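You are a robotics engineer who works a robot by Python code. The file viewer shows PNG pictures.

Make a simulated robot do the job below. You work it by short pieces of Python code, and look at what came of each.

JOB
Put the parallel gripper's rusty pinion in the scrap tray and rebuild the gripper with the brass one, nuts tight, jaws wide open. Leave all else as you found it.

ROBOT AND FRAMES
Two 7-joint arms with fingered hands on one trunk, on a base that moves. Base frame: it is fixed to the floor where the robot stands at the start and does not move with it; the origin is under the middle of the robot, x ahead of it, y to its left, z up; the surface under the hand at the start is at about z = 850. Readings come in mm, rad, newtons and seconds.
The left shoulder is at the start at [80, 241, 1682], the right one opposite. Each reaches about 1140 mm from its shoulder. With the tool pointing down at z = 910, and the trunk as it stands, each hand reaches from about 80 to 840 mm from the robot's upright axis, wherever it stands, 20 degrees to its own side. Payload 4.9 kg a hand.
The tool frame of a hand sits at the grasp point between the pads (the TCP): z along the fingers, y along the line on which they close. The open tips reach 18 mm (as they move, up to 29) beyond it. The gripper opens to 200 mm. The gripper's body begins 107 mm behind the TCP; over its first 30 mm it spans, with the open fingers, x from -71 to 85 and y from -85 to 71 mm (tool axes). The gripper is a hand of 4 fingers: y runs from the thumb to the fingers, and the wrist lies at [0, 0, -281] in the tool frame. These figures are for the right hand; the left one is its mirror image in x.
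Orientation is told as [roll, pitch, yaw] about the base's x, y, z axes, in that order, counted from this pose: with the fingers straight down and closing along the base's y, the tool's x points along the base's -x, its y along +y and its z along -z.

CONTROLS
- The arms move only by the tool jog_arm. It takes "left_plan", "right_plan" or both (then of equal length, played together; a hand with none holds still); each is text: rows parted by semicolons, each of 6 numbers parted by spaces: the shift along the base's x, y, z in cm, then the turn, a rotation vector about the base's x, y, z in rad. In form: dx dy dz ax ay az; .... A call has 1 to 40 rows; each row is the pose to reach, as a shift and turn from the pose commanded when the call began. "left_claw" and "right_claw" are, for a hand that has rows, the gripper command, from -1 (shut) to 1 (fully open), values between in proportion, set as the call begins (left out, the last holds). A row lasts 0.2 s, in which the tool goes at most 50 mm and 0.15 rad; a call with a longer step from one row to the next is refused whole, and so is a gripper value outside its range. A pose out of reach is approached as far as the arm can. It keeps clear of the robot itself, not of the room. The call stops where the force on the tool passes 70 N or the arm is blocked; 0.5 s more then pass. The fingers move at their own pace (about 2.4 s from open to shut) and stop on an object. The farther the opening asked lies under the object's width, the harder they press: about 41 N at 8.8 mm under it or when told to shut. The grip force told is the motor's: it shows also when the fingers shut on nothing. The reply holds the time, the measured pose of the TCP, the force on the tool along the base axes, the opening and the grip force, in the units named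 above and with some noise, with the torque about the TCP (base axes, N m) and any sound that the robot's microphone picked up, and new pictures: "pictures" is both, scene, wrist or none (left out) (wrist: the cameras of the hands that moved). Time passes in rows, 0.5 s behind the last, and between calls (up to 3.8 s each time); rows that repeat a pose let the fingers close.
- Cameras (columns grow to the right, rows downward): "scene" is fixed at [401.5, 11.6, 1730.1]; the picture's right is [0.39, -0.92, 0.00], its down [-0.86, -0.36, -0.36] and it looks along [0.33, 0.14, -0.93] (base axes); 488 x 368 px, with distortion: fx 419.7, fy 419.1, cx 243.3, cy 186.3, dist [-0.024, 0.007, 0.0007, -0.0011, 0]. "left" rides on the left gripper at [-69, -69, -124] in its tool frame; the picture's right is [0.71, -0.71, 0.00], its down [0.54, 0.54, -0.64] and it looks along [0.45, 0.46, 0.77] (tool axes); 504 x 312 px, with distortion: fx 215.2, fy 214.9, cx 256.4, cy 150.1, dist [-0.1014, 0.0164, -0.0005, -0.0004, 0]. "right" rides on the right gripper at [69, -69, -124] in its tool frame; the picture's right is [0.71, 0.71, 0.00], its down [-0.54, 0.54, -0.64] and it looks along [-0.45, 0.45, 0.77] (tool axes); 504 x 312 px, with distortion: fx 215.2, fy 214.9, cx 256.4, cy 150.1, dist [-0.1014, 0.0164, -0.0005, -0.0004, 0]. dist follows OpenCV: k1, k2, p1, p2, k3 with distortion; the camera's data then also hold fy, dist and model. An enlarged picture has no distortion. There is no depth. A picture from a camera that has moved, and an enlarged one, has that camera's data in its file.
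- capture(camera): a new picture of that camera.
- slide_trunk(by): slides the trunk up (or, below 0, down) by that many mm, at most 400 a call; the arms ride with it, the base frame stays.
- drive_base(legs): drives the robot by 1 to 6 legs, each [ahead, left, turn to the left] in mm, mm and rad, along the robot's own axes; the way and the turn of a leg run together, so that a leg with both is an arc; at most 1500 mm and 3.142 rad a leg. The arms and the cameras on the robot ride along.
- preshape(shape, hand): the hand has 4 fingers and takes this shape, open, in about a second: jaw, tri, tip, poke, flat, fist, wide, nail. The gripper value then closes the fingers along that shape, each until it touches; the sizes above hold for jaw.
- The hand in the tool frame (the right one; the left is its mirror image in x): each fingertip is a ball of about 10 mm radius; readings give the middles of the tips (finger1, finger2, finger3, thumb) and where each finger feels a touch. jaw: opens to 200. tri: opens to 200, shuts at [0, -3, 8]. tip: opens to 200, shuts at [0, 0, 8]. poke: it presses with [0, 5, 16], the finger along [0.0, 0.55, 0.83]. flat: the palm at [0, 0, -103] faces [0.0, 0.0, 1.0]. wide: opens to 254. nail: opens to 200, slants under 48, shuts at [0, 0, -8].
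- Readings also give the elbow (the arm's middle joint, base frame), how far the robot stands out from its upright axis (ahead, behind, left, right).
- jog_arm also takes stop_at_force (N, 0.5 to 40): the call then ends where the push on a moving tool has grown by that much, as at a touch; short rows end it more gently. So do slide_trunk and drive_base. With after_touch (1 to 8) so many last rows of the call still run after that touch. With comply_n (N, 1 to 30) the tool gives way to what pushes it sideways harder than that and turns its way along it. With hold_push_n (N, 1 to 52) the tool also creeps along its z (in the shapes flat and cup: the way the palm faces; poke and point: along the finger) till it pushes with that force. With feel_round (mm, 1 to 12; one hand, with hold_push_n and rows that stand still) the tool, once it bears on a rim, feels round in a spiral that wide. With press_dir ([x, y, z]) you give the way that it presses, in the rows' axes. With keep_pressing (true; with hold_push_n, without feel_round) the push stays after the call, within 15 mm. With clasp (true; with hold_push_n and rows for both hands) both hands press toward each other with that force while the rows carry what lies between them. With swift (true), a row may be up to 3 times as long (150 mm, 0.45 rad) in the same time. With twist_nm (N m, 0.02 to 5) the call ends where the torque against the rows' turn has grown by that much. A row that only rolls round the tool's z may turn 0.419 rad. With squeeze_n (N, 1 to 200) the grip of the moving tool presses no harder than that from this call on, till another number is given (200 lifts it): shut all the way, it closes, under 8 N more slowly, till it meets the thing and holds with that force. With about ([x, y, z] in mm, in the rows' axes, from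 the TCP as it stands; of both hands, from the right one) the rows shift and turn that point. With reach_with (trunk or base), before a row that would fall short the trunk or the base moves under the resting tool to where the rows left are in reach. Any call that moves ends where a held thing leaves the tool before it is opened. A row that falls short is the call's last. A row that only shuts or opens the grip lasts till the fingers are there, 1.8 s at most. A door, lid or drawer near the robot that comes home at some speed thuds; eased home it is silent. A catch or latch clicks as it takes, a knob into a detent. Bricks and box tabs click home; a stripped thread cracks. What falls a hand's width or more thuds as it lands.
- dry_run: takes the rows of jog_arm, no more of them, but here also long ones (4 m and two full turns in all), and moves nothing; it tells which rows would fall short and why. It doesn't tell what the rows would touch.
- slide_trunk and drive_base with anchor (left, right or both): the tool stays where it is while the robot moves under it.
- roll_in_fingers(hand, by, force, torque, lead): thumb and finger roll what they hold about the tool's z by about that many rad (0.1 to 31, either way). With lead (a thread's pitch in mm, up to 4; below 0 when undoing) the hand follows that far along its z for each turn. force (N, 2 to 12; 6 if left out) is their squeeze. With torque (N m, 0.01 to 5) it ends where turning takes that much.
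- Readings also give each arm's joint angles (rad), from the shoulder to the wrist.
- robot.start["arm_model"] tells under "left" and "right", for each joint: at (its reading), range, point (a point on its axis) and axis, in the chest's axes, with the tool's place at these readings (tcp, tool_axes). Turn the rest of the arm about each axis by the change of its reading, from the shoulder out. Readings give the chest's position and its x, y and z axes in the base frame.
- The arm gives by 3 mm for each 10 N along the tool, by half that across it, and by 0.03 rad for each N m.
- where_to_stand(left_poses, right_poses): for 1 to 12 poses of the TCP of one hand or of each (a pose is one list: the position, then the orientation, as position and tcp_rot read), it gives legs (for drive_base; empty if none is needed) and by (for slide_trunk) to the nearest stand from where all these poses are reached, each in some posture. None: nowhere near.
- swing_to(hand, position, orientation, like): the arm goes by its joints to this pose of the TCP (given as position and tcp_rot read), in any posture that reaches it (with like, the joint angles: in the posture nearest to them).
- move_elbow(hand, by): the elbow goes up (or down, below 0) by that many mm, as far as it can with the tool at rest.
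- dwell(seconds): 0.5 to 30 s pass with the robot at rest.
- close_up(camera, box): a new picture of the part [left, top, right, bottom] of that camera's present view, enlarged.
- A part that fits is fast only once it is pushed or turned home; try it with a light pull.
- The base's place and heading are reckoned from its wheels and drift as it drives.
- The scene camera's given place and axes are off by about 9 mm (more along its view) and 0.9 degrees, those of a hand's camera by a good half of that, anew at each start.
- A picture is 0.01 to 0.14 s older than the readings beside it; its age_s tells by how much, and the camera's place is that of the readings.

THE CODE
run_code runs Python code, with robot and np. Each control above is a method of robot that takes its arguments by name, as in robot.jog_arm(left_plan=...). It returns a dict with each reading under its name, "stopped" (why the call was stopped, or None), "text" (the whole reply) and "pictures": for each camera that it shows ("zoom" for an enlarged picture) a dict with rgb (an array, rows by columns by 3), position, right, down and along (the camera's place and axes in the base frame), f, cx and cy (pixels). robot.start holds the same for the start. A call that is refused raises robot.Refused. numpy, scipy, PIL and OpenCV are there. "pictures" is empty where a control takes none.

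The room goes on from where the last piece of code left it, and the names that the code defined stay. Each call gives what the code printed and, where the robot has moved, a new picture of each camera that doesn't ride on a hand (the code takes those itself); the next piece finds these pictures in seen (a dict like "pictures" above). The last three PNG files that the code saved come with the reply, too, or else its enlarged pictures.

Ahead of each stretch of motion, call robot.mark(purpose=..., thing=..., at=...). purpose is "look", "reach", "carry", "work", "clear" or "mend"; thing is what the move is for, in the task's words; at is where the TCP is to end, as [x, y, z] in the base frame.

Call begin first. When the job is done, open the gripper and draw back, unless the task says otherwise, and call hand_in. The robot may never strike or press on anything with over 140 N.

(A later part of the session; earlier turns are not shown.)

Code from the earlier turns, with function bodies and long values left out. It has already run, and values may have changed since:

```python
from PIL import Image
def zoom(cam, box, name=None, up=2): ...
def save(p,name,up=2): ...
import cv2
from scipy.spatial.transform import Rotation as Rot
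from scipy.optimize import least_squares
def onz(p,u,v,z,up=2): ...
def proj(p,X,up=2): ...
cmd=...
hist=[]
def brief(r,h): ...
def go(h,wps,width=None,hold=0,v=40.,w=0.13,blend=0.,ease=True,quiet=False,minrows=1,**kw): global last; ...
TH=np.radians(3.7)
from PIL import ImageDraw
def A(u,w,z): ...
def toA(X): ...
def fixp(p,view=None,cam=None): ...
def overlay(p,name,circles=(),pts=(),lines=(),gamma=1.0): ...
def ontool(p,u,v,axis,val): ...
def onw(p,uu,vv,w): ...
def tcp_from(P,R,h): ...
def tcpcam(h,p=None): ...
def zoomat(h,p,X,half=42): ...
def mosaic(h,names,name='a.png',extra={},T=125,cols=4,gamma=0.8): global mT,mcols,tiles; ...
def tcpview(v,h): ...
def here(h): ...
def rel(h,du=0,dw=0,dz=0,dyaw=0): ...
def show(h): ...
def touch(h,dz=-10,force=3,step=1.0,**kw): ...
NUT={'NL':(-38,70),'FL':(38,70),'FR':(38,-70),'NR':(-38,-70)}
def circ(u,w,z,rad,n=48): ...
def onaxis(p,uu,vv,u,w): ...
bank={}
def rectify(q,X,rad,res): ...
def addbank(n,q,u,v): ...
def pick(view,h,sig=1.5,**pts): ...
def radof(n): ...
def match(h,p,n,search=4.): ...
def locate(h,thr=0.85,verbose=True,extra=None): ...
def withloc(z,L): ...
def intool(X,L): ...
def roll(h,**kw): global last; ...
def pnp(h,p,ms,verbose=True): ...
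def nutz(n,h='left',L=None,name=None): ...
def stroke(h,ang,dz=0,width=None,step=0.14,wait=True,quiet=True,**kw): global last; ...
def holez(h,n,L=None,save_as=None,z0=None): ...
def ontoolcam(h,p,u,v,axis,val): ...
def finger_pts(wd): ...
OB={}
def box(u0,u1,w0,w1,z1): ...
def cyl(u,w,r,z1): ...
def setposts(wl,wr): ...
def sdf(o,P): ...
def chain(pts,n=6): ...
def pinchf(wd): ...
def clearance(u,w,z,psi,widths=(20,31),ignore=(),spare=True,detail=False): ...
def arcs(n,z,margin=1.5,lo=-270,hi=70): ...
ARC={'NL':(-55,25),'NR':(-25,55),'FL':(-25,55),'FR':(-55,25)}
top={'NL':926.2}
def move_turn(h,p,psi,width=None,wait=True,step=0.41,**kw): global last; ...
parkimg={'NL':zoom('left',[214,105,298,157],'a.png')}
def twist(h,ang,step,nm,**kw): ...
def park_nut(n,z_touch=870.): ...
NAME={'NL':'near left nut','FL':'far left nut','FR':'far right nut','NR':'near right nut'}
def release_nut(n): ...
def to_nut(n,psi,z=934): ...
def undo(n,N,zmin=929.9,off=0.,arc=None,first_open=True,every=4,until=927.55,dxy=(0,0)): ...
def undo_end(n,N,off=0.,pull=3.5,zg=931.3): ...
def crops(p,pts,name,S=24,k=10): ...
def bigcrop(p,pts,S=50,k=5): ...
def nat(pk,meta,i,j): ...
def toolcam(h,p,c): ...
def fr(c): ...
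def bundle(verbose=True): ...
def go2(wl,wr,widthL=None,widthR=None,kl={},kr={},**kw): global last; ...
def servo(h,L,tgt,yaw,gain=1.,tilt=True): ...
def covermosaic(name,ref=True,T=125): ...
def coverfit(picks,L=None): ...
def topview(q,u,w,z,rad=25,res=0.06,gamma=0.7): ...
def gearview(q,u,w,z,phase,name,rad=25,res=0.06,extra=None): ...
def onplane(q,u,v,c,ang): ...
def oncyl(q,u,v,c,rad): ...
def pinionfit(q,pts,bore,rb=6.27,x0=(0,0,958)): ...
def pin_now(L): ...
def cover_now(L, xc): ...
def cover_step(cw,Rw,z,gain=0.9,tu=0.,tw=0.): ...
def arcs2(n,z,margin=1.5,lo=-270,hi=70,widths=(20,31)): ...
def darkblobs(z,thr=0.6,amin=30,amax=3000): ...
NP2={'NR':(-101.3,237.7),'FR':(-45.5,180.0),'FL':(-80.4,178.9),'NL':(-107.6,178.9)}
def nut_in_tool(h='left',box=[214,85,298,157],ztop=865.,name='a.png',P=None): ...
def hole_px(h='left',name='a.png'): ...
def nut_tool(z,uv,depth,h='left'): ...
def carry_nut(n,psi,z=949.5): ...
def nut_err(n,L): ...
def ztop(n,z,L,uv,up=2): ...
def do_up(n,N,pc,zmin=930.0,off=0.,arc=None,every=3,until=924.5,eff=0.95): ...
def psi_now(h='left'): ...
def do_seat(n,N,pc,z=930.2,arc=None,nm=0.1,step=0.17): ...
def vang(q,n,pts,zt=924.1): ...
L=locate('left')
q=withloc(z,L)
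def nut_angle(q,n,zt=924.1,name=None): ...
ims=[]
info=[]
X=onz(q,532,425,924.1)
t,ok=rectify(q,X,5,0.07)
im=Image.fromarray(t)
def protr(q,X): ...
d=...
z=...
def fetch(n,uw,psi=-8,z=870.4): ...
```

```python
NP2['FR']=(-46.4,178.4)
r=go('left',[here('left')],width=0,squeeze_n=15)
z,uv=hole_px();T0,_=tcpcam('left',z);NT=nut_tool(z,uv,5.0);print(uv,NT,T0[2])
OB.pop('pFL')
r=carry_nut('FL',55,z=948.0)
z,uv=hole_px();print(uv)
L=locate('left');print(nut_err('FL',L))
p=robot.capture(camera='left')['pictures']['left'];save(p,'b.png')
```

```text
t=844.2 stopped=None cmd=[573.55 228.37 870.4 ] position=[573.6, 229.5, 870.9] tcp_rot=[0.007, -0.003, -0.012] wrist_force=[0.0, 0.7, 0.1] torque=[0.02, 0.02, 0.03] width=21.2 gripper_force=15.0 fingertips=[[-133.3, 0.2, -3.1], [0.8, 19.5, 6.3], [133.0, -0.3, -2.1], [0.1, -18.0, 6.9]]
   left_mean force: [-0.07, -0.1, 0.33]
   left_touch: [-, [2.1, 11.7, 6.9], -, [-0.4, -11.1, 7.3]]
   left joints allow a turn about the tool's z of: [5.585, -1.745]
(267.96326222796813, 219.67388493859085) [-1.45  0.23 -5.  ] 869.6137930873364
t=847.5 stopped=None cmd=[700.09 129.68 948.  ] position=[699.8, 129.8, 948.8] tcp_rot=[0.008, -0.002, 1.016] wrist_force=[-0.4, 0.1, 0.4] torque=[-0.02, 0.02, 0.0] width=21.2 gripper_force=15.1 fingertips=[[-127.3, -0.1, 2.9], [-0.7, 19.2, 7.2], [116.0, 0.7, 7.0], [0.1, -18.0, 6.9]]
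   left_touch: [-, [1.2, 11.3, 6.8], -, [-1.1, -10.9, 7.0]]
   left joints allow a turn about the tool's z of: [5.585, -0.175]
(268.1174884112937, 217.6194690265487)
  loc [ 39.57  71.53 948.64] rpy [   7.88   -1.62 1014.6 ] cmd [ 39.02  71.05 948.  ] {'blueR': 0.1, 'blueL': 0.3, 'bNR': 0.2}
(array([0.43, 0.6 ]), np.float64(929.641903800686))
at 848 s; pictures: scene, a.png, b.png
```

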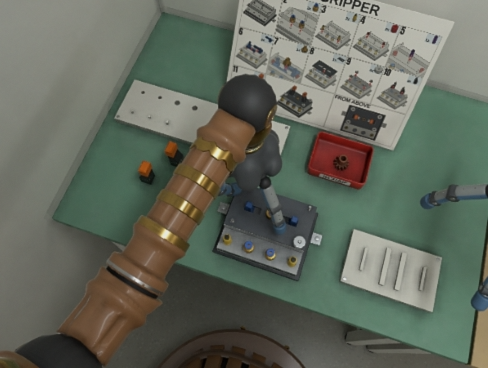

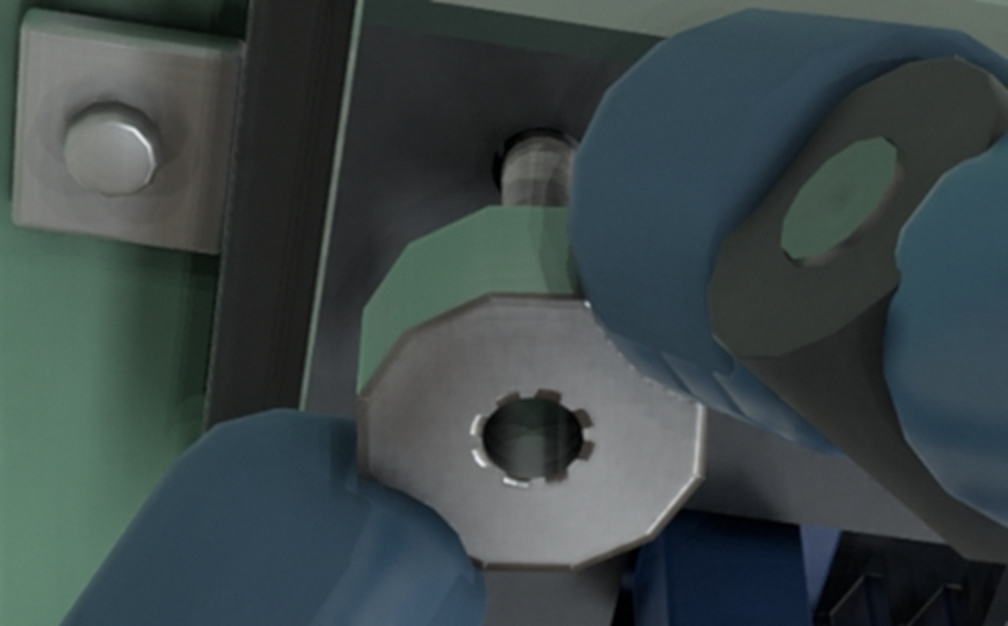

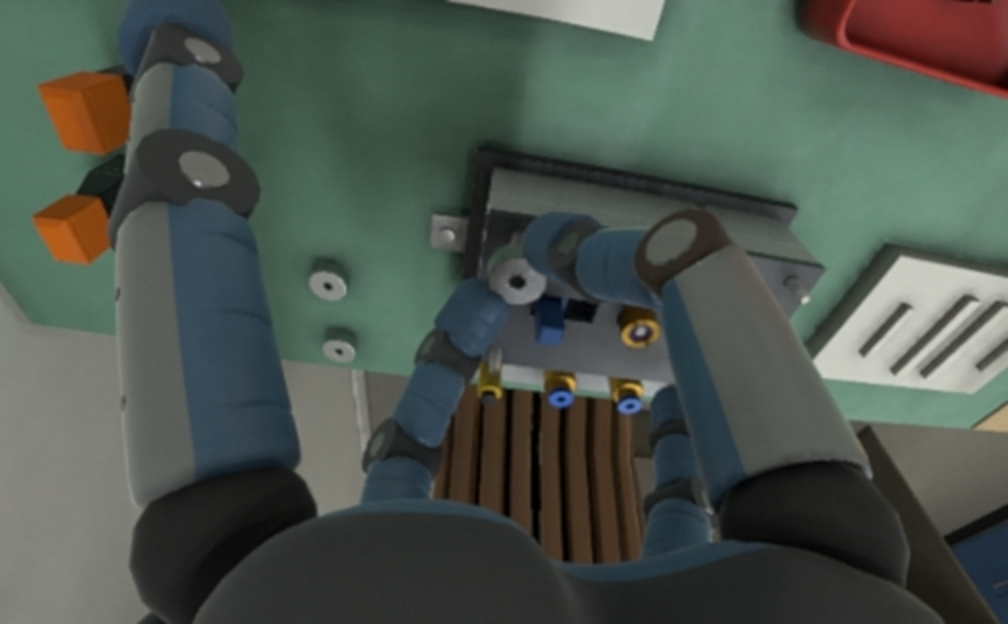

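```python
from scipy.optimize import minimize
def fit_nut(z,x0,h='left',R=12.0,faces=range(12),free=(0,1,2,3),show_as=None):
    # x = (x,y,depth,angle) in the upright hand frame
    q=fixp(z,cam=h);T,RT=tcpcam(h,z);M=RT.as_matrix()
    g=cv2.GaussianBlur(z['rgb'].astype(np.float32),(0,0),0.7)
    def px(P):
        c=(P@M.T+T-q['position']);zc=c@q['along'];return (q['f']*(c@q['right'])/zc+q['cx']).astype(np.float32),(q['f']*(c@q['down'])/zc+q['cy']).astype(np.float32)
    def pts(x,dr):
        th=np.radians(x[3]+15+30*np.array(list(faces)))[:,None];ts=np.linspace(-2.5,2.5,14)[None,:];r=R*np.cos(np.radians(15))+dr
        return np.stack([x[0]+r*np.cos(th)-ts*np.sin(th),x[1]+r*np.sin(th)+ts*np.cos(th),-x[2]+0*ts*th],-1).reshape(-1,3)
    def samp(P):
        u,v=px(P);return cv2.remap(g,u[:,None],v[:,None],cv2.INTER_LINEAR)[:,0]
    def sc(x): return -np.sqrt(np.linalg.norm(samp(pts(x,0.12))-samp(pts(x,-0.12)),axis=1)).mean()
    o=M.T@(q['position']-T);out=[]
    for d in np.arange(2.5,7.6,0.5):
        P0=np.array([x0[0],x0[1],-x0[2]]);P=o+(P0-o)*(-d-o[2])/(P0[2]-o[2])
        a=min(np.arange(0,30,1.5),key=lambda a:sc([P[0],P[1],d,a]))
        s=minimize(lambda y:sc([y[0],y[1],d,y[2]]),[P[0],P[1],a],method='Nelder-Mead',options=dict(initial_simplex=np.array([P[0],P[1],a])+np.r_[np.zeros((1,3)),np.diag([.1,.1,1])]))
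        out.append((d,round(-s.fun,2),*np.round(s.x,2)))
    return out
zc=zoom('left',[214,105,298,157])
for o in fit_nut(zc,[-1.2,0.3,5.0]): print(o)
print('ref: parked NR, true depth about 3.9')
for o in fit_nut(parkimg['FL'],[0,0,5.0]): print(o)
mosaic('left',['sFR','sNL','yelL','tabL','coverFR','hub','coverFL','bFL'],'a.png')
```

```text
(np.float64(2.5), np.float64(3.49), np.float64(0.92), np.float64(-0.74), np.float64(-1.23))
(np.float64(3.0), np.float64(3.34), np.float64(0.21), np.float64(-0.2), np.float64(-6.41))
(np.float64(3.5), np.float64(3.65), np.float64(0.02), np.float64(0.03), np.float64(31.53))
(np.float64(4.0), np.float64(3.68), np.float64(-0.53), np.float64(0.03), np.float64(29.69))
(np.float64(4.5), np.float64(3.9), np.float64(-0.83), np.float64(0.19), np.float64(29.45))
(np.float64(5.0), np.float64(4.05), np.float64(-1.12), np.float64(0.43), np.float64(29.19))
(np.float64(5.5), np.float64(4.15), np.float64(-1.36), np.float64(0.69), np.float64(29.68))
(np.float64(6.0), np.float64(4.2), np.float64(-1.61), np.float64(0.96), np.float64(29.46))
(np.float64(6.5), np.float64(4.34), np.float64(-1.73), np.float64(1.33), np.float64(29.38))
(np.float64(7.0), np.float64(4.47), np.float64(-1.93), np.float64(1.33), np.float64(-0.69))
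(np.float64(7.5), np.float64(4.08), np.float64(-2.35), np.float64(1.6), np.float64(13.86))
ref: parked NR, true depth about 3.9
(np.float64(2.5), np.float64(7.7), np.float64(0.73), np.float64(-1.99), np.float64(9.03))
(np.float64(3.0), np.float64(8.26), np.float64(0.45), np.float64(-1.72), np.float64(9.96))
(np.float64(3.5), np.float64(8.62), np.float64(0.17), np.float64(-1.45), np.float64(10.02))
(np.float64(4.0), np.float64(8.73), np.float64(-0.1), np.float64(-1.17), np.float64(10.44))
(np.float64(4.5), np.float64(8.62), np.float64(-0.37), np.float64(-0.9), np.float64(10.36))
(np.float64(5.0), np.float64(8.29), np.float64(-0.65), np.float64(-0.63), np.float64(10.27))
(np.float64(5.5), np.float64(7.75), np.float64(-0.93), np.float64(-0.35), np.float64(10.51))
(np.float64(6.0), np.float64(7.04), np.float64(-1.19), np.float64(-0.09), np.float64(10.42))
(np.float64(6.5), np.float64(6.15), np.float64(-1.77), np.float64(0.28), np.float64(11.12))
(np.float64(7.0), np.float64(6.05), np.float64(-1.61), np.float64(0.72), np.float64(10.6))
(np.float64(7.5), np.float64(6.24), np.float64(-2.17), np.float64(1.0), np.float64(10.12))
at 848 s; pictures: a.png
```

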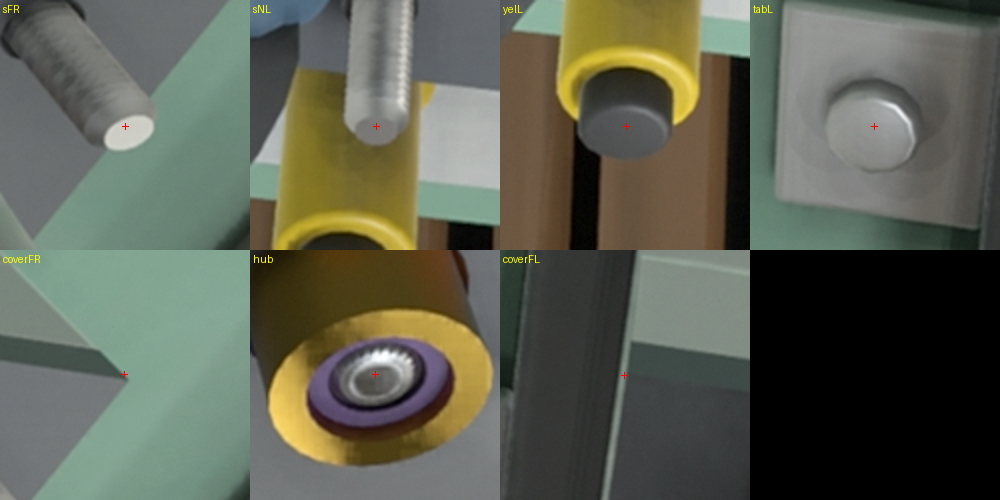

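```python
L=locate('left',extra=dict(sFR=(129,132),sNL=(376,130),tabL=(872,131),coverFR=(128,379),yelL=(625,131)))
def fit_verts(z,pts,x0,h='left',R=12.):
    q=fixp(z,cam=h);T,RT=tcpcam(h,z);M=RT.as_matrix()
    def f(x):
        th=np.radians(x[3]+30*np.arange(12));P=np.c_[x[0]+R*np.cos(th),x[1]+R*np.sin(th),-x[2]+0*th]@M.T+T
        U=np.array([proj(q,X) for X in P]);return np.concatenate([U[np.argmin(np.linalg.norm(U-p,axis=1))]-p for p in np.array(pts,float)])
    s=min((least_squares(f,[*x0,a]) for a in (0,10,20)),key=lambda s:s.cost);return s.x,np.round(s.fun,1)
print(fit_verts(zc,[(490,293),(408,330),(358,402),(358,472),(575,571),(655,541),(706,477),(706,404)],[-1,0.3,5]))
for d in (4,5,6):
    NT=nut_tool(zc,(266.4,218.2),d);print(d,NT,nut_err('FL',L))
Image.fromarray(zc['rgb']).crop((165,130,365,300)).resize((1000,850),Image.BICUBIC).save('a.png')
```

```text
loc [ 39.23  71.34 948.29] rpy [   7.87   -1.54 1014.3 ] cmd [ 39.02  71.05 948.  ] {'blueR': 0.3, 'blueL': 0.3, 'bNR': 2.9, 'sFR': 0.5, 'sNL': 0.7, 'tabL': 1.4, 'coverFR': 0.6, 'yelL': 0.5}
(array([-2.01,  1.05,  6.39, -1.04]), array([-0.8,  0.6, -2.9,  2.2,  0.6, -3.4,  2.4,  0.8, -0.8,  0.9, -1.1, -2.3, -1.8,  1. ,  4.5,  0.1]))
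4 [-0.58 -0.33 -4.  ] (array([1.06, 0.78]), np.float64(930.2855482423953))
5 [-1.13  0.21 -5.  ] (array([0.3 , 0.66]), np.float64(929.288935751231))
6 [-1.68  0.74 -6.  ] (array([-0.46,  0.53]), np.float64(928.2923232600665))
at 848 s; pictures: a.png
```

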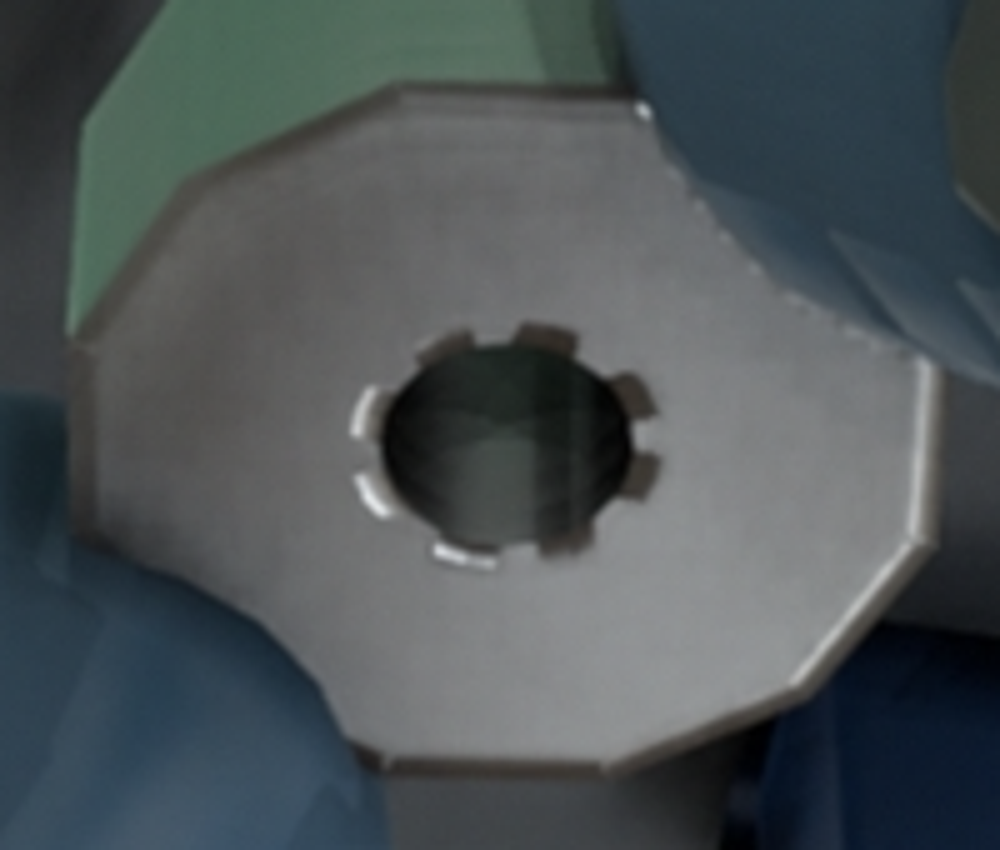

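```python
def fit_pose(z,top_pts,bot_pts,x0,hole=None,h='left',R=12.,H=10.):
    q=fixp(z,cam=h);T,RT=tcpcam(h,z);M=RT.as_matrix()
    def f(x):
        th=np.radians(x[3]+30*np.arange(12));Rn=Rot.from_rotvec(np.radians([x[4],x[5],0]));c=np.array([x[0],x[1],-x[2]]);out=[]
        for pts,dz in ((top_pts,0),(bot_pts,-H)):
            P=(Rn.apply(np.c_[R*np.cos(th),R*np.sin(th),dz+0*th])+c)@M.T+T;U=np.array([proj(q,X) for X in P])
            out+=[U[np.argmin(np.linalg.norm(U-p,axis=1))]-p for p in np.array(pts,float)]
        if hole is not None: out.append(proj(q,M@c+T)-np.array(hole))
        return np.concatenate(out)
    s=min((least_squares(f,[*x0,a,0,0]) for a in (0,10,20)),key=lambda s:s.cost);return s.x,np.round(s.fun,1)
c5=lambda X,Y:((165+(X+.5)/5)*2-.5,(130+(Y+.5)/5)*2-.5)
tp=[c5(*p) for p in [(393,82),(181,180),(68,340),(612,777),(808,700),(940,545),(942,358)]]
x,res=fit_pose(zc,tp,[(489,207),(409,243),(363,310)],[-1,0.3,5],hole=c5(507,445));print(x,res)
```

```text
[-1.57  0.77  5.83 -0.78 -0.6   0.2 ] [-0.5 -0.3  0.2 -0.9 -0.9  1.4 -1.   0.6  0.5 -1.6 -2.1 -0.3  3.   0.5  0.2 -0.4 -0.2  1.5  1.4 -0.4 -0.6  0. ]
at 848 s; pictures: none, as the robot has not moved
```

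```python
NT=nut_tool(zc,(266.4,218.2),5.3)
def insert_nut(n,L):
    e,zb=nut_err(n,L);h='left';print('err',e,zb)
    w1=rel(h,-e[0],-e[1],927.0-zb);w2=(w1[0]+[0,0,-15.0],w1[1])
    r=go(h,[w1,w2],v=1.3,ease=False,stop_at_force=2.5)
    if r['stopped']:
        P,R=tcpcam(h); cmd[h]['p'][2]=(P[2]+r[h+'_position'][2])/2
    L=locate(h);print(nut_err(n,L));z,uv=hole_px();print(uv,uv and ztop(n,z,L,uv,1))
    return L
L=insert_nut('FL',L)
```

```text
err [0.07 0.62] 928.9899520038816
t=850.9 stopped=stopped in row 14 (left hand): the force on the tool changed by as much as was asked; the commanded pose now lies on the row's line, as far along as the tool got cmd=[700.06 129.06 931.01] position=[699.3, 129.1, 933.3] tcp_rot=[0.006, -0.002, 1.013] wrist_force=[-3.2, 0.2, -0.3] torque=[0.01, 0.0, -0.03] width=21.1 gripper_force=15.0 fingertips=[[-127.3, -0.1, 2.9], [0.6, 18.8, 7.0], [115.2, -0.3, 7.0], [0.1, -18.0, 6.9]]
   left_touch: [-, [1.3, 11.8, 6.9], -, [-0.7, -11.6, 6.9]]
   left joints allow a turn about the tool's z of: [5.585, -0.175]
   stopped in row 14 (left hand): the force on the tool changed by as much as was asked; the commanded pose now lies on the row's line, as far along as the tool got
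  loc [ 39.6   70.77 933.39] rpy [   7.39   -1.44 1013.24] cmd [ 38.95  70.44 933.64] {'blueR': 0.2, 'yelL': 0.6, 'blueL': 0.4, 'bNR': 2.7, 'coverFR': 0.8, 'sFR': 0.7, 'sNL': 0.9, 'tabL': 1.6}
(array([0.44, 0.04]), np.float64(914.095790947691))
(267.5004144791379, 220.6995486782721) (927.98, [0.13, 0.13])
at 851 s; pictures: scene, a.png
```

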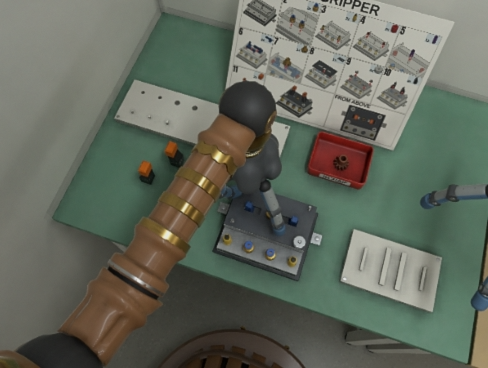

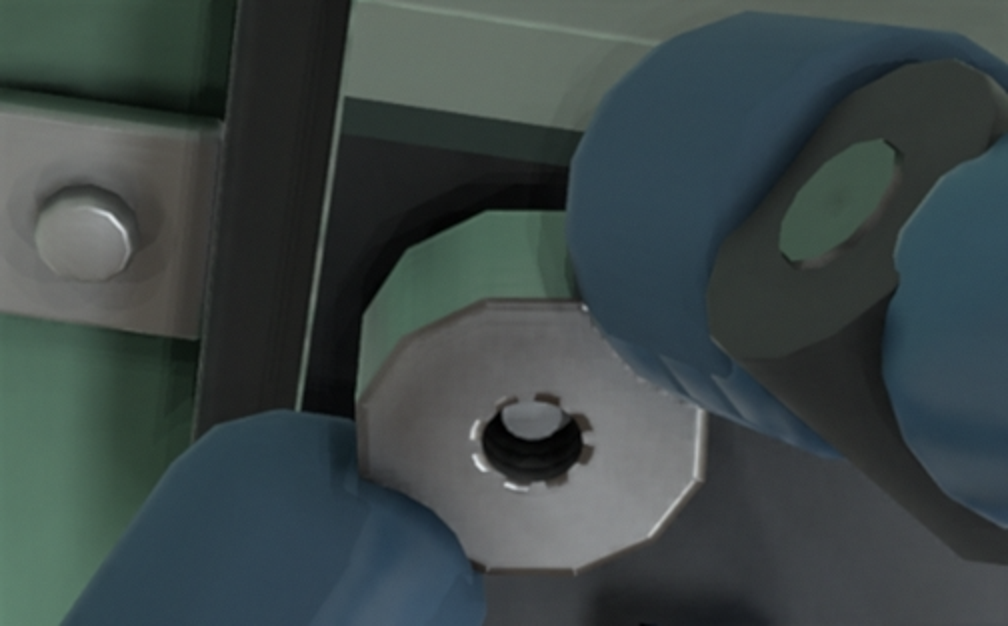

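```python
robot.mark(purpose='work', thing=NAME['FL'], at=list(A(*NUT['FL'],930)))
pcFL=A(37.7,69.8,932.0)
pe=pcFL-Rot.from_euler('z',TH+np.radians(10)).apply(NT)*[1,1,0]*0.8
r=move_turn('left',pe,np.radians(10),wait=False,step=0.2,twist_nm=0.15);brief(r,'left')
hz,L=holez('left','FL',z0=927.85);print(hz,toA(L['T']))
p=pcFL.copy();p[2]=931.7
r=move_turn('left',p,np.radians(56),width=31);print(r['t'],r['left_fingertips'])
r=move_turn('left',p,np.radians(10),width=15);brief(r,'left')
hz,L=holez('left','FL',z0=927.7,save_as='a.png');print(hz,toA(L['T']))
r=robot.capture(camera='left');print({k:v for k,v in r.items() if k.startswith('left_f') or k=='t'})
```

```text
t=852.0 stopped=None cmd=[699.93 128.3  932.  ] position=[702.0, 128.5, 932.4] tcp_rot=[0.01, -0.007, 0.23] wrist_force=[-2.1, -0.8, 0.7] torque=[0.04, 0.0, 0.05] width=21.1 gripper_force=15.6 fingertips=[[-127.3, -0.1, 2.9], [0.6, 18.8, 7.0], [115.2, -0.3, 7.0], [0.1, -18.0, 6.9]]
   left_touch: [-, [2.6, 12.4, 7.7], -, [-0.6, -10.6, 6.8]]
   left joints allow a turn about the tool's z of: [4.887, -1.047]
(np.float64(927.99), 0.13) [ 39.71  69.61 932.79]
853.9 [[-142.2, -0.4, -10.7], [0.2, 25.0, 7.2], [146.7, -0.3, -12.8], [0.6, -25.9, 7.6]]
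t=855.6 stopped=None cmd=[698.85 128.34 931.7 ] position=[699.6, 128.4, 930.4] tcp_rot=[0.003, -0.004, 0.226] wrist_force=[0.5, 1.2, 0.1] torque=[0.02, -0.03, 0.0] width=21.9 gripper_force=15.0 fingertips=[[-128.6, 0.0, 0.0], [2.2, 18.4, 7.3], [122.5, 0.1, 4.6], [0.8, -17.4, 7.0]]
   left_touch: [-, [2.1, 11.5, 6.9], -, [-0.5, -10.5, 7.0]]
   left joints allow a turn about the tool's z of: [4.887, -1.047]
(np.float64(927.89), 0.15) [ 38.72  69.27 930.62]
{}
at 856 s; pictures: scene, a.png
```

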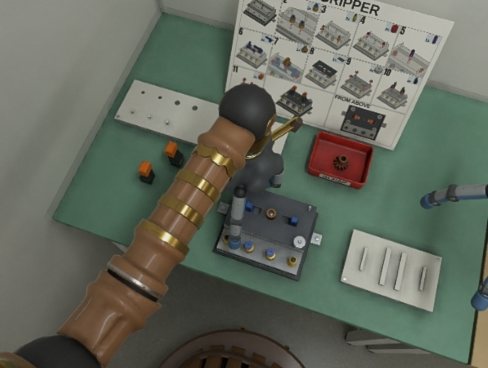

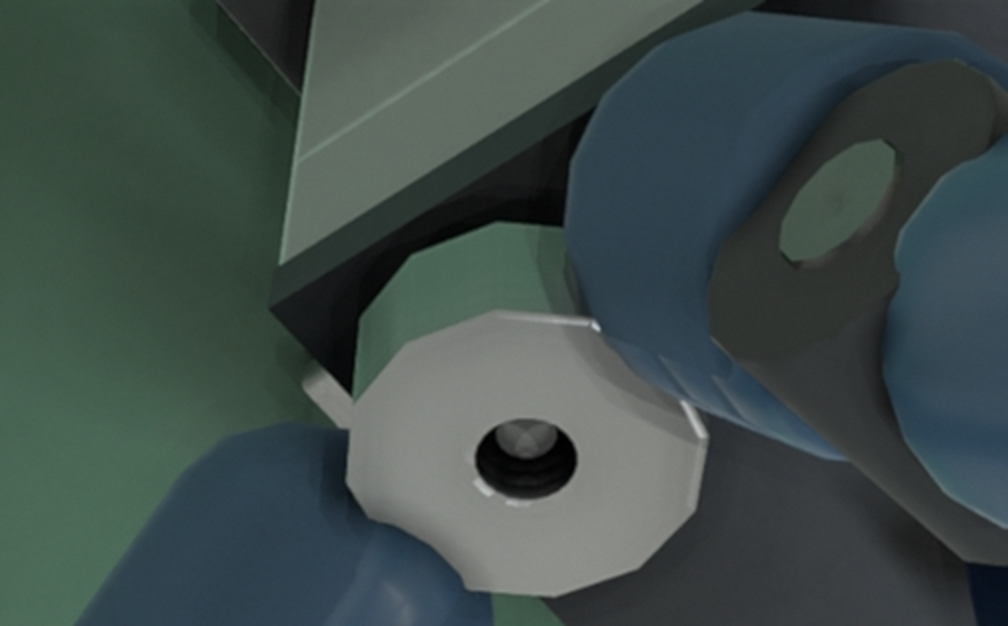

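```python
pcFL=A(37.4,70.2,932.0);top['FL']=927.82
print(do_up('FL',14,pcFL,zmin=930.4,off=0.5,arc=(10,57),every=2,eff=0.92),top['FL'])
```

```text
0 859.4 F [0.5, 2.0, -0.3] M [0.0, 0.0, 0.03] w 19.8 hole (927.81, 0.14) exp 927.70 tcp [ 38.1   70.24 931.14] []
2 867.1 F [1.0, 0.3, 0.9] M [0.03, -0.02, -0.01] w 19.6 hole (927.61, 0.13) exp 927.53 tcp [ 39.02  70.11 930.93] []
4 876.0 F [1.0, 0.2, 0.4] M [0.03, -0.01, 0.01] w 20.7 hole (927.45, 0.12) exp 927.35 tcp [ 38.16  70.18 930.12] []
6 884.0 F [0.7, -1.6, -0.1] M [-0.07, -0.02, 0.07] w 19.7 hole (927.16, 0.14) exp 927.15 tcp [ 37.83  69.78 930.2 ] []
8 892.2 F [1.9, 1.1, -0.3] M [-0.03, -0.03, 0.03] w 21.2 hole (927.01, 0.12) exp 926.93 tcp [ 39.12  70.04 929.9 ] []
10 901.1 F [0.2, 1.6, -0.6] M [0.01, 0.01, 0.02] w 18.5 hole (926.71, 0.12) exp 926.72 tcp [ 38.04  70.35 930.44] []
12 909.2 F [1.7, -1.2, 1.4] M [-0.04, -0.03, -0.01] w 18.7 hole (926.47, 0.13) exp 926.47 tcp [ 37.89  69.8  929.69] []
ok 926.383444697058
at 913 s; pictures: scene, a.png
```

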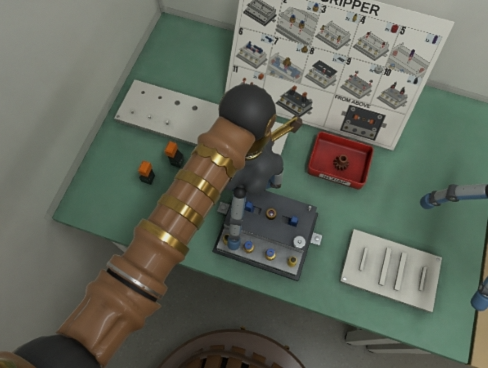

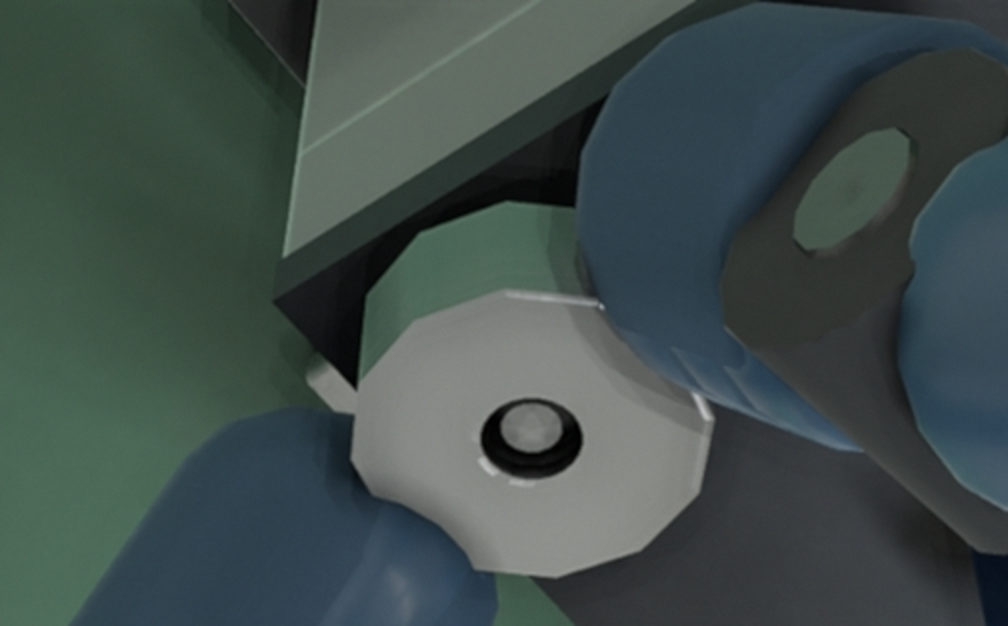

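```python
print(do_up('FL',18,pcFL,zmin=930.4,off=1.0,arc=(10,57),every=3,eff=0.88,until=924.55),top['FL'])
```

```text
0 917.7 F [-0.9, 0.6, 1.2] M [-0.02, 0.0, 0.0] w 19.6 hole (926.27, 0.13) exp 926.27 tcp [ 38.52  69.85 930.33] []
3 929.9 F [1.1, 2.6, 0.5] M [0.0, -0.03, 0.01] w 21.2 hole (925.99, 0.12) exp 925.97 tcp [ 38.21  70.16 930.48] []
6 941.5 F [1.6, -0.2, 1.0] M [-0.08, 0.0, 0.05] w 19.1 hole (925.76, 0.12) exp 925.68 tcp [ 38.08  70.19 929.95] []
9 953.3 F [1.7, 1.4, 0.4] M [0.03, 0.02, 0.06] w 20.0 hole (925.41, 0.16) exp 925.38 tcp [ 38.48  70.15 930.26] []
12 965.4 F [1.3, -0.8, 0.0] M [-0.05, 0.04, 0.0] w 19.8 hole (924.99, 0.14) exp 925.03 tcp [ 38.4   70.05 929.98] []
15 977.2 F [2.4, -1.2, -0.9] M [0.0, -0.03, 0.02] w 20.8 hole (924.69, 0.13) exp 924.66 tcp [ 38.33  69.82 930.11] []
ok 924.4867637620498
at 985 s; pictures: scene, a.png
```

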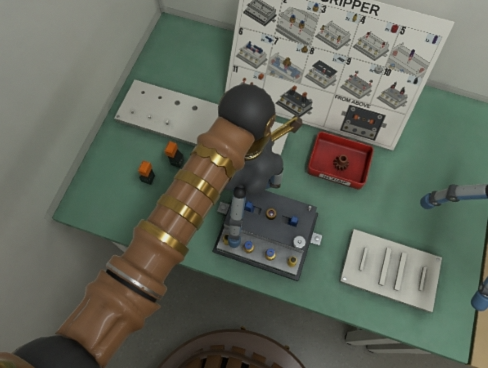

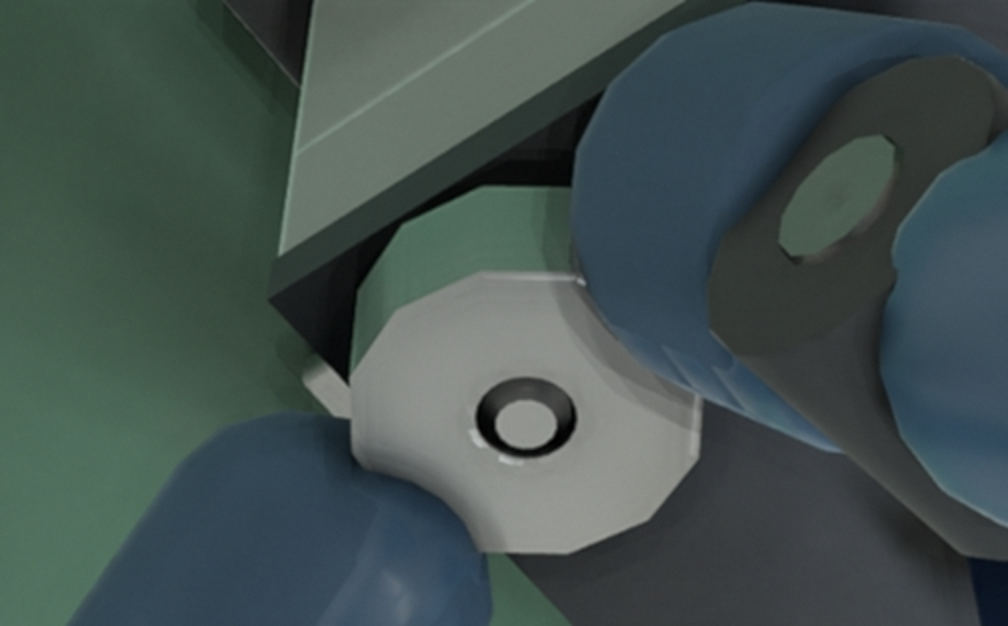

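```python
def state(n,name='a.png'):
    L=locate('left',verbose=False);z=zoom('left',[214,105,298,157],name);q=withloc(z,L)
    return protr(q,A(*NUT[n],924.1))[0],float(nut_angle(q,n)[0]),L
def do_seat2(n,N,pc,z,arc=None,nm=0.2):
    h='left';a0,a1=np.radians(arc or ARC[n]);pr,an,L=state(n);print('before',pr,an)
    for i in range(N):
        p=pc.copy();p[2]=z
        near=pr+(a1-a0)/(2*np.pi)>1.06
        r=move_turn(h,p,a1,width=31)
        if r['stopped']: return 'stop'
        r=move_turn(h,p,a0,width=0,step=0.085 if near else 0.3,twist_nm=nm,squeeze_n=25 if near else 15)
        if r['stopped']: cmd[h]['R']=Rot.from_euler('z',TH+psi_now())
        pr,an,L=state(n)
        print(i,r['t'],'psi %.1f'%np.degrees(psi_now()),'F',r['left_wrist_force'],'M',r['left_torque'],'w',r['left_width'],'protr',pr,'ang',an,'tcp',toA(L['T']),[l for l in r['text'].split('\n') if 'heard' in l])
        if r['stopped']: return 'torque'
        if abs(r['left_torque'][2])>0.19 or np.linalg.norm(r['left_wrist_force'])>7: return 'force'
    return 'ok'
print(do_seat2('FL',6,pcFL,931.5,arc=(10,57)))
```

```text
before 0.737 8.3
0 988.6 psi 9.6 F [1.3, -0.6, -0.6] M [-0.01, -0.05, 0.02] w 18.5 protr 0.808 ang 4.3 tcp [ 38.38  70.29 930.71] []
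1 992.7 psi 9.5 F [1.1, -0.7, 0.2] M [-0.02, 0.01, 0.01] w 18.7 protr 0.933 ang 27.3 tcp [ 38.11  69.79 930.55] []
2 998.3 psi 9.3 F [1.3, -1.9, 0.3] M [0.02, -0.04, 0.04] w 21.7 protr 1.034 ang 22.3 tcp [ 38.32  70.15 930.48] []
3 1003.5 psi 9.5 F [1.9, -1.5, -0.3] M [-0.05, -0.06, 0.05] w 19.0 protr 1.153 ang 15.3 tcp [ 38.06  69.79 930.45] []
4 1009.1 psi 9.4 F [3.5, -1.0, 0.5] M [-0.02, -0.02, 0.04] w 18.4 protr 1.239 ang 13.3 tcp [ 38.61  69.86 930.17] []
5 1014.5 psi 9.8 F [2.0, -1.1, 0.2] M [-0.06, -0.04, 0.18] w 20.0 protr 1.286 ang 16.3 tcp [ 38.33  69.77 929.71] []
ok
at 1015 s; pictures: scene, a.png
```

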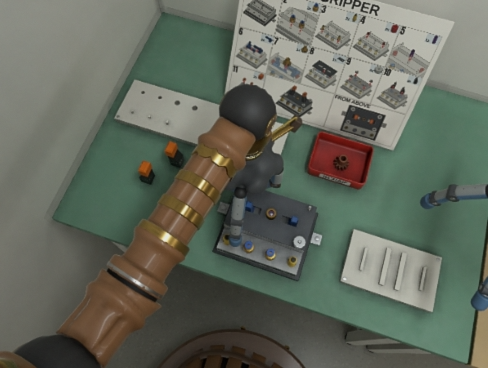

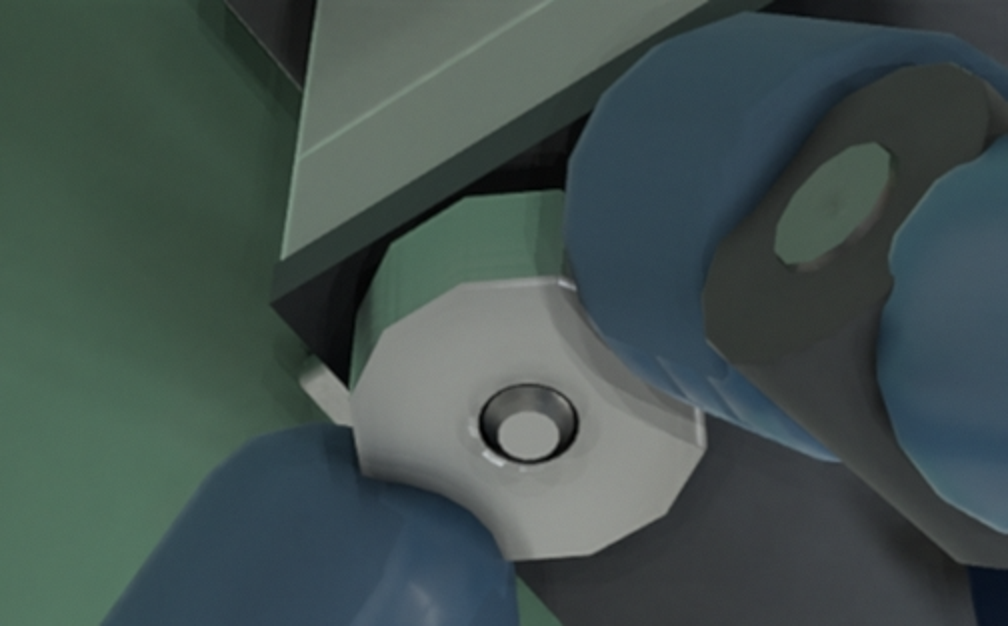

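```python
p=pcFL.copy();p[2]=931.6
r=move_turn('left',p,np.radians(57),width=31)
print(state('FL','b.png')[:2])
r=move_turn('left',p,np.radians(10),width=0,step=0.06,twist_nm=0.22,squeeze_n=25);brief(r,'left')
if r['stopped']: cmd['left']['R']=Rot.from_euler('z',TH+psi_now())
print(np.degrees(psi_now()),state('FL')[:2])
```

```text
(1.314, 15.3)
t=1020.5 stopped=stopped in row 10 (left hand): the torque grew by the amount asked; the commanded pose is now the measured one cmd=[698.53 128.72 931.6 ] position=[699.0, 128.8, 930.7] tcp_rot=[0.01, -0.006, 0.603] wrist_force=[-0.1, 1.0, 0.0] torque=[0.03, 0.0, 0.22] width=19.5 gripper_force=24.8 fingertips=[[-116.2, 0.0, 5.9], [3.3, 18.3, 7.0], [115.1, 0.1, 7.0], [-0.6, -17.8, 6.8]]
   left_touch: [-, [1.3, 12.0, 6.7], -, [1.6, -11.1, 6.8]]
   left joints allow a turn about the tool's z of: [5.236, -0.698]
   stopped in row 10 (left hand): the torque grew by the amount asked; the commanded pose is now the measured one
t=1020.5 stopped=stopped in row 10 (left hand): the torque grew by the amount asked; the commanded pose is now the measured one cmd=[698.53 128.72 931.6 ] position=[699.0, 128.8, 930.7] tcp_rot=[0.01, -0.006, 0.603] wrist_force=[-0.1, 1.0, 0.0] torque=[0.03, 0.0, 0.22] width=19.5 gripper_force=24.8 fingertips=[[-116.2, 0.0, 5.9], [3.3, 18.3, 7.0], [115.1, 0.1, 7.0], [-0.6, -17.8, 6.8]]
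   left_touch: [-, [1.3, 12.0, 6.7], -, [1.6, -11.1, 6.8]]
   left joints allow a turn about the tool's z of: [5.236, -0.698]
   stopped in row 10 (left hand): the torque grew by the amount asked; the commanded pose is now the measured one
30.838300765376776 (1.112, 5.3)
at 1020 s; pictures: scene, b.png, a.png
```

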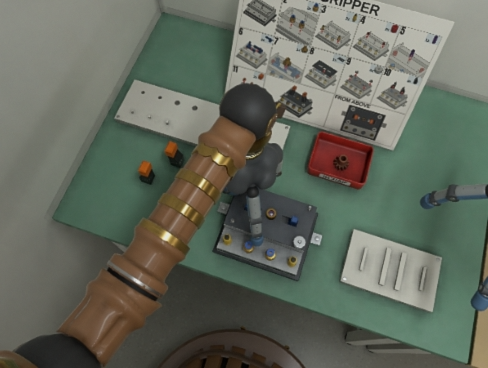

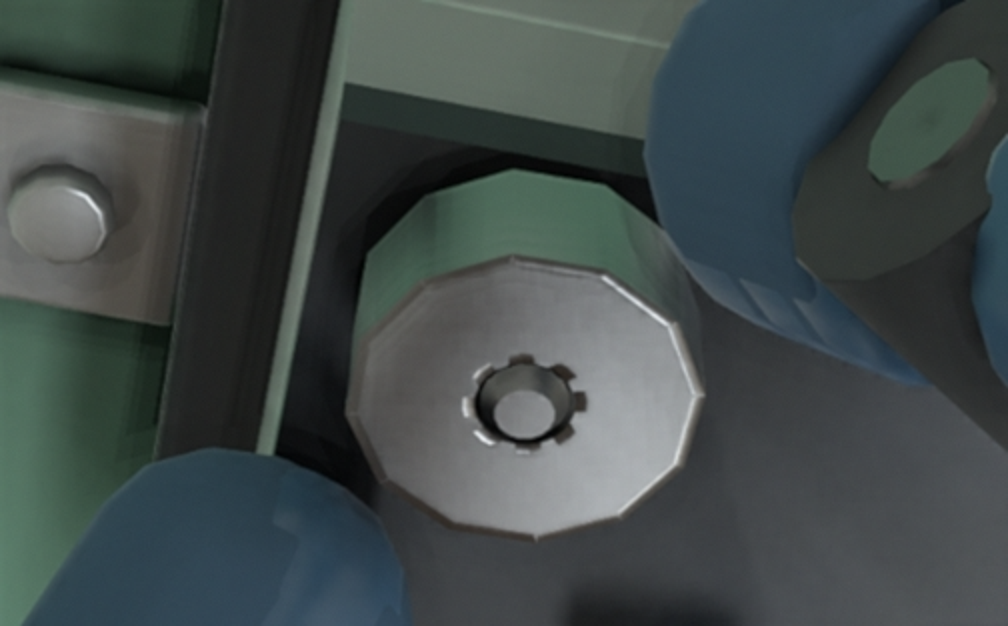

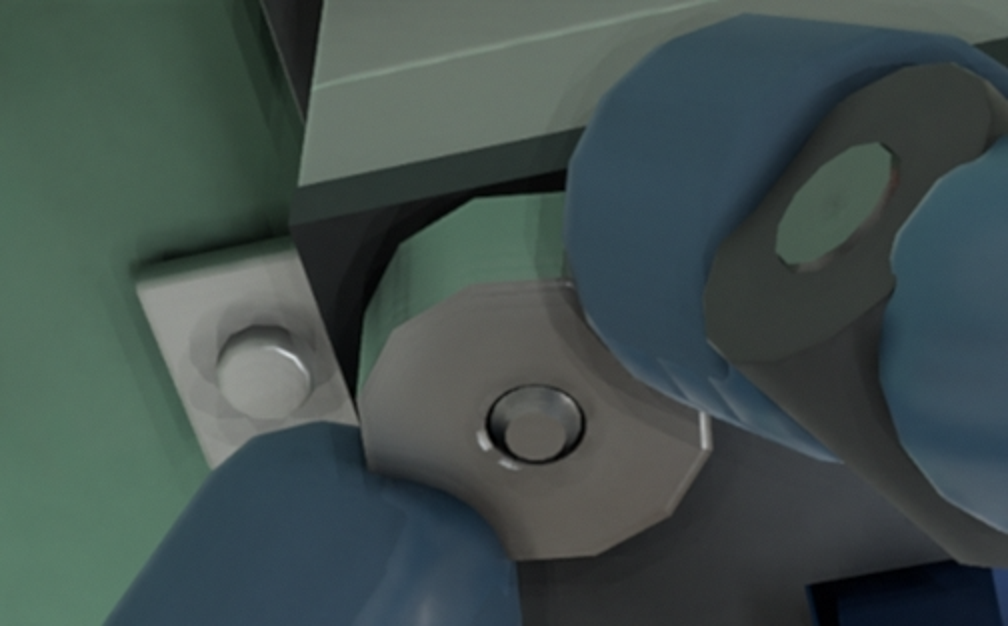

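```python
prev=None
for i,(h,p,r) in enumerate(hist):
    if h!='left': continue
    a=toA(p)
    for n,uw in NUT.items():
        if np.hypot(*(a[:2]-uw))<4 and a[2]<936 and r['t']<600:
            if prev!=n: cnt=0;print(n)
            prev=n;cnt+=1
            if cnt<=7: print('  ',i,r['t'],'psi %.1f'%np.degrees(r['left_tcp_rot'][2]-TH),'Mz',r['left_torque'][2],'w',r['left_width'],r['left_gripper_force'],(r['stopped'] or '')[:70])
```

```text
NL
   16 40.5 psi -17.1 Mz 0.04 w 41.9 0.1 
   17 42.6 psi -17.3 Mz -0.02 w 43.4 0.0 
   18 43.7 psi -17.2 Mz -0.03 w 42.0 0.0 
   19 44.3 psi -17.1 Mz -0.02 w 41.5 0.0 
   20 45.5 psi -17.1 Mz -0.01 w 41.5 0.0 
Traceback (most recent call last):
  File "code143", line 4, in <module>
    a=toA(p)
  File "code18", line 11, in toA
    def toA(X): return np.array([(X-C0)@EU,(X-C0)@EW,X[2]])
                                  ~^~~
TypeError: unsupported operand type(s) for -: 'NoneType' and 'float'
at 1020 s; pictures: none, as the robot has not moved
```

```python
prev=None
for i,(h,p,r) in enumerate(hist):
    if h!='left' or 'left_position' not in r: continue
    a=toA(np.array(r['left_position']))
    for n,uw in NUT.items():
        if np.hypot(*(a[:2]-uw))<6 and a[2]<938 and r['t']<600:
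            if prev!=n: cnt=0;print(n)
            prev=n;cnt+=1
            if cnt<=(22 if n=='NL' else 7): print('  ',i,r['t'],'psi %.1f'%np.degrees(r['left_tcp_rot'][2]-TH),'Mz',r['left_torque'][2],'w',r['left_width'],r['left_gripper_force'],(r['stopped'] or '')[:70], '' if p is not None else r['text'][-400:])
```

```text
NL
   16 40.5 psi -17.1 Mz 0.04 w 41.9 0.1  
   17 42.6 psi -17.3 Mz -0.02 w 43.4 0.0  
   18 43.7 psi -17.2 Mz -0.03 w 42.0 0.0  
   19 44.3 psi -17.1 Mz -0.02 w 41.5 0.0  
   20 45.5 psi -17.1 Mz -0.01 w 41.5 0.0  
   22 105.4 psi -51.9 Mz -0.04 w 34.0 0.0  
   23 105.8 psi -51.7 Mz -0.01 w 34.0 0.0  
   24 107.3 psi -51.7 Mz 0.0 w 13.7 15.3  
   25 109.6 psi 17.9 Mz -0.02 w 13.7 14.9  
   26 111.8 psi -52.3 Mz -0.03 w 32.1 0.0  
   27 113.9 psi 18.1 Mz -0.03 w 17.4 14.7  
   28 116.2 psi -52.5 Mz -0.02 w 32.0 0.0  
   29 118.5 psi 17.9 Mz 0.0 w 18.4 14.3  
   30 120.7 psi -52.6 Mz 0.0 w 29.3 0.2  
   31 122.7 psi 18.0 Mz -0.02 w 17.5 15.0  
   32 124.8 psi -52.6 Mz -0.01 w 30.6 0.1  
   33 126.7 psi 18.2 Mz -0.02 w 18.0 14.8  
   34 128.8 psi -52.5 Mz 0.01 w 31.9 0.0  
   35 131.1 psi 18.1 Mz 0.01 w 19.4 14.9  
   36 133.4 psi -55.4 Mz 0.02 w 31.8 0.2  
   37 135.5 psi 25.2 Mz -0.02 w 17.7 14.5  
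   38 137.9 psi -55.4 Mz -0.02 w 31.3 0.1  
FL
   59 184.6 psi 9.8 Mz -0.01 w 33.8 0.1  
   60 185.5 psi 9.8 Mz -0.04 w 33.8 0.0  
   61 187.7 psi 9.8 Mz 0.04 w 14.2 17.9  
   62 190.2 psi 27.1 Mz -0.01 w 14.2 18.8  
   63 191.0 psi 56.1 Mz 0.01 w 14.2 18.0  
   64 192.9 psi 9.7 Mz 0.0 w 31.0 0.1  
   65 194.5 psi 56.0 Mz -0.03 w 21.5 18.1  
FR
   145 348.0 psi -56.1 Mz 0.03 w 33.2 0.1  
   146 348.9 psi -56.1 Mz -0.01 w 30.5 0.0  
   147 351.0 psi -9.9 Mz -0.02 w 19.2 18.2  
   148 352.9 psi -56.2 Mz 0.0 w 31.4 0.1  
   149 354.8 psi -10.0 Mz -0.01 w 19.3 18.2  
   150 356.8 psi -56.2 Mz 0.0 w 29.9 0.0  
   151 358.5 psi -9.9 Mz -0.02 w 19.3 18.2  
NR
   230 511.8 psi -25.1 Mz 0.01 w 33.2 0.1  
   231 512.9 psi -25.1 Mz -0.02 w 31.2 0.1  
   232 515.0 psi 42.1 Mz -0.01 w 20.5 17.5  
   233 517.2 psi -25.2 Mz -0.05 w 32.4 0.1  
   234 519.4 psi 42.1 Mz -0.03 w 21.1 17.7  
   235 521.3 psi -25.3 Mz -0.01 w 30.8 0.2  
   236 523.5 psi 42.1 Mz -0.03 w 19.3 18.0
at 1020 s; pictures: none, as the robot has not moved
```

```python
robot.mark(purpose='clear', thing=NAME['FL'], at=list(A(*NUT['FL'],970)))
r=go('left',[here('left')],width=33,quiet=True)
print(state('FL','b.png')[:2])
OB['nutFL']=cyl(*NUT['FL'],12,924.2)
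res=fetch('NL',(-107.9,177.6),psi=-4,z=870.6)
```

```text
(1.185, 8.3)
t=1024.9 stopped=None cmd=[546.52 226.4  870.6 ] position=[548.5, 227.1, 870.6] tcp_rot=[0.009, -0.002, -0.011] wrist_force=[-0.4, 0.7, 0.5] torque=[0.01, 0.01, 0.01] width=35.6 gripper_force=0.1 fingertips=[[-144.9, -0.6, -12.7], [1.2, 26.2, 7.6], [145.9, -0.3, -12.5], [-0.1, -26.0, 8.7]]
   left joints allow a turn about the tool's z of: [5.585, -1.222]
  tcp(cam) in A [-105.45  178.65  869.97] rpy [  7.69  -0.92 -11.08]  reading in A [-105.88  178.17  870.6 ] cmd in A [-107.9  177.6  870.6]
[(array([548., 444.]), array([-107.73,  178.77,  865.  ]), array([-2.27,  0.12, -4.97]))]
at 1025 s; pictures: scene, b.png, a.png
```

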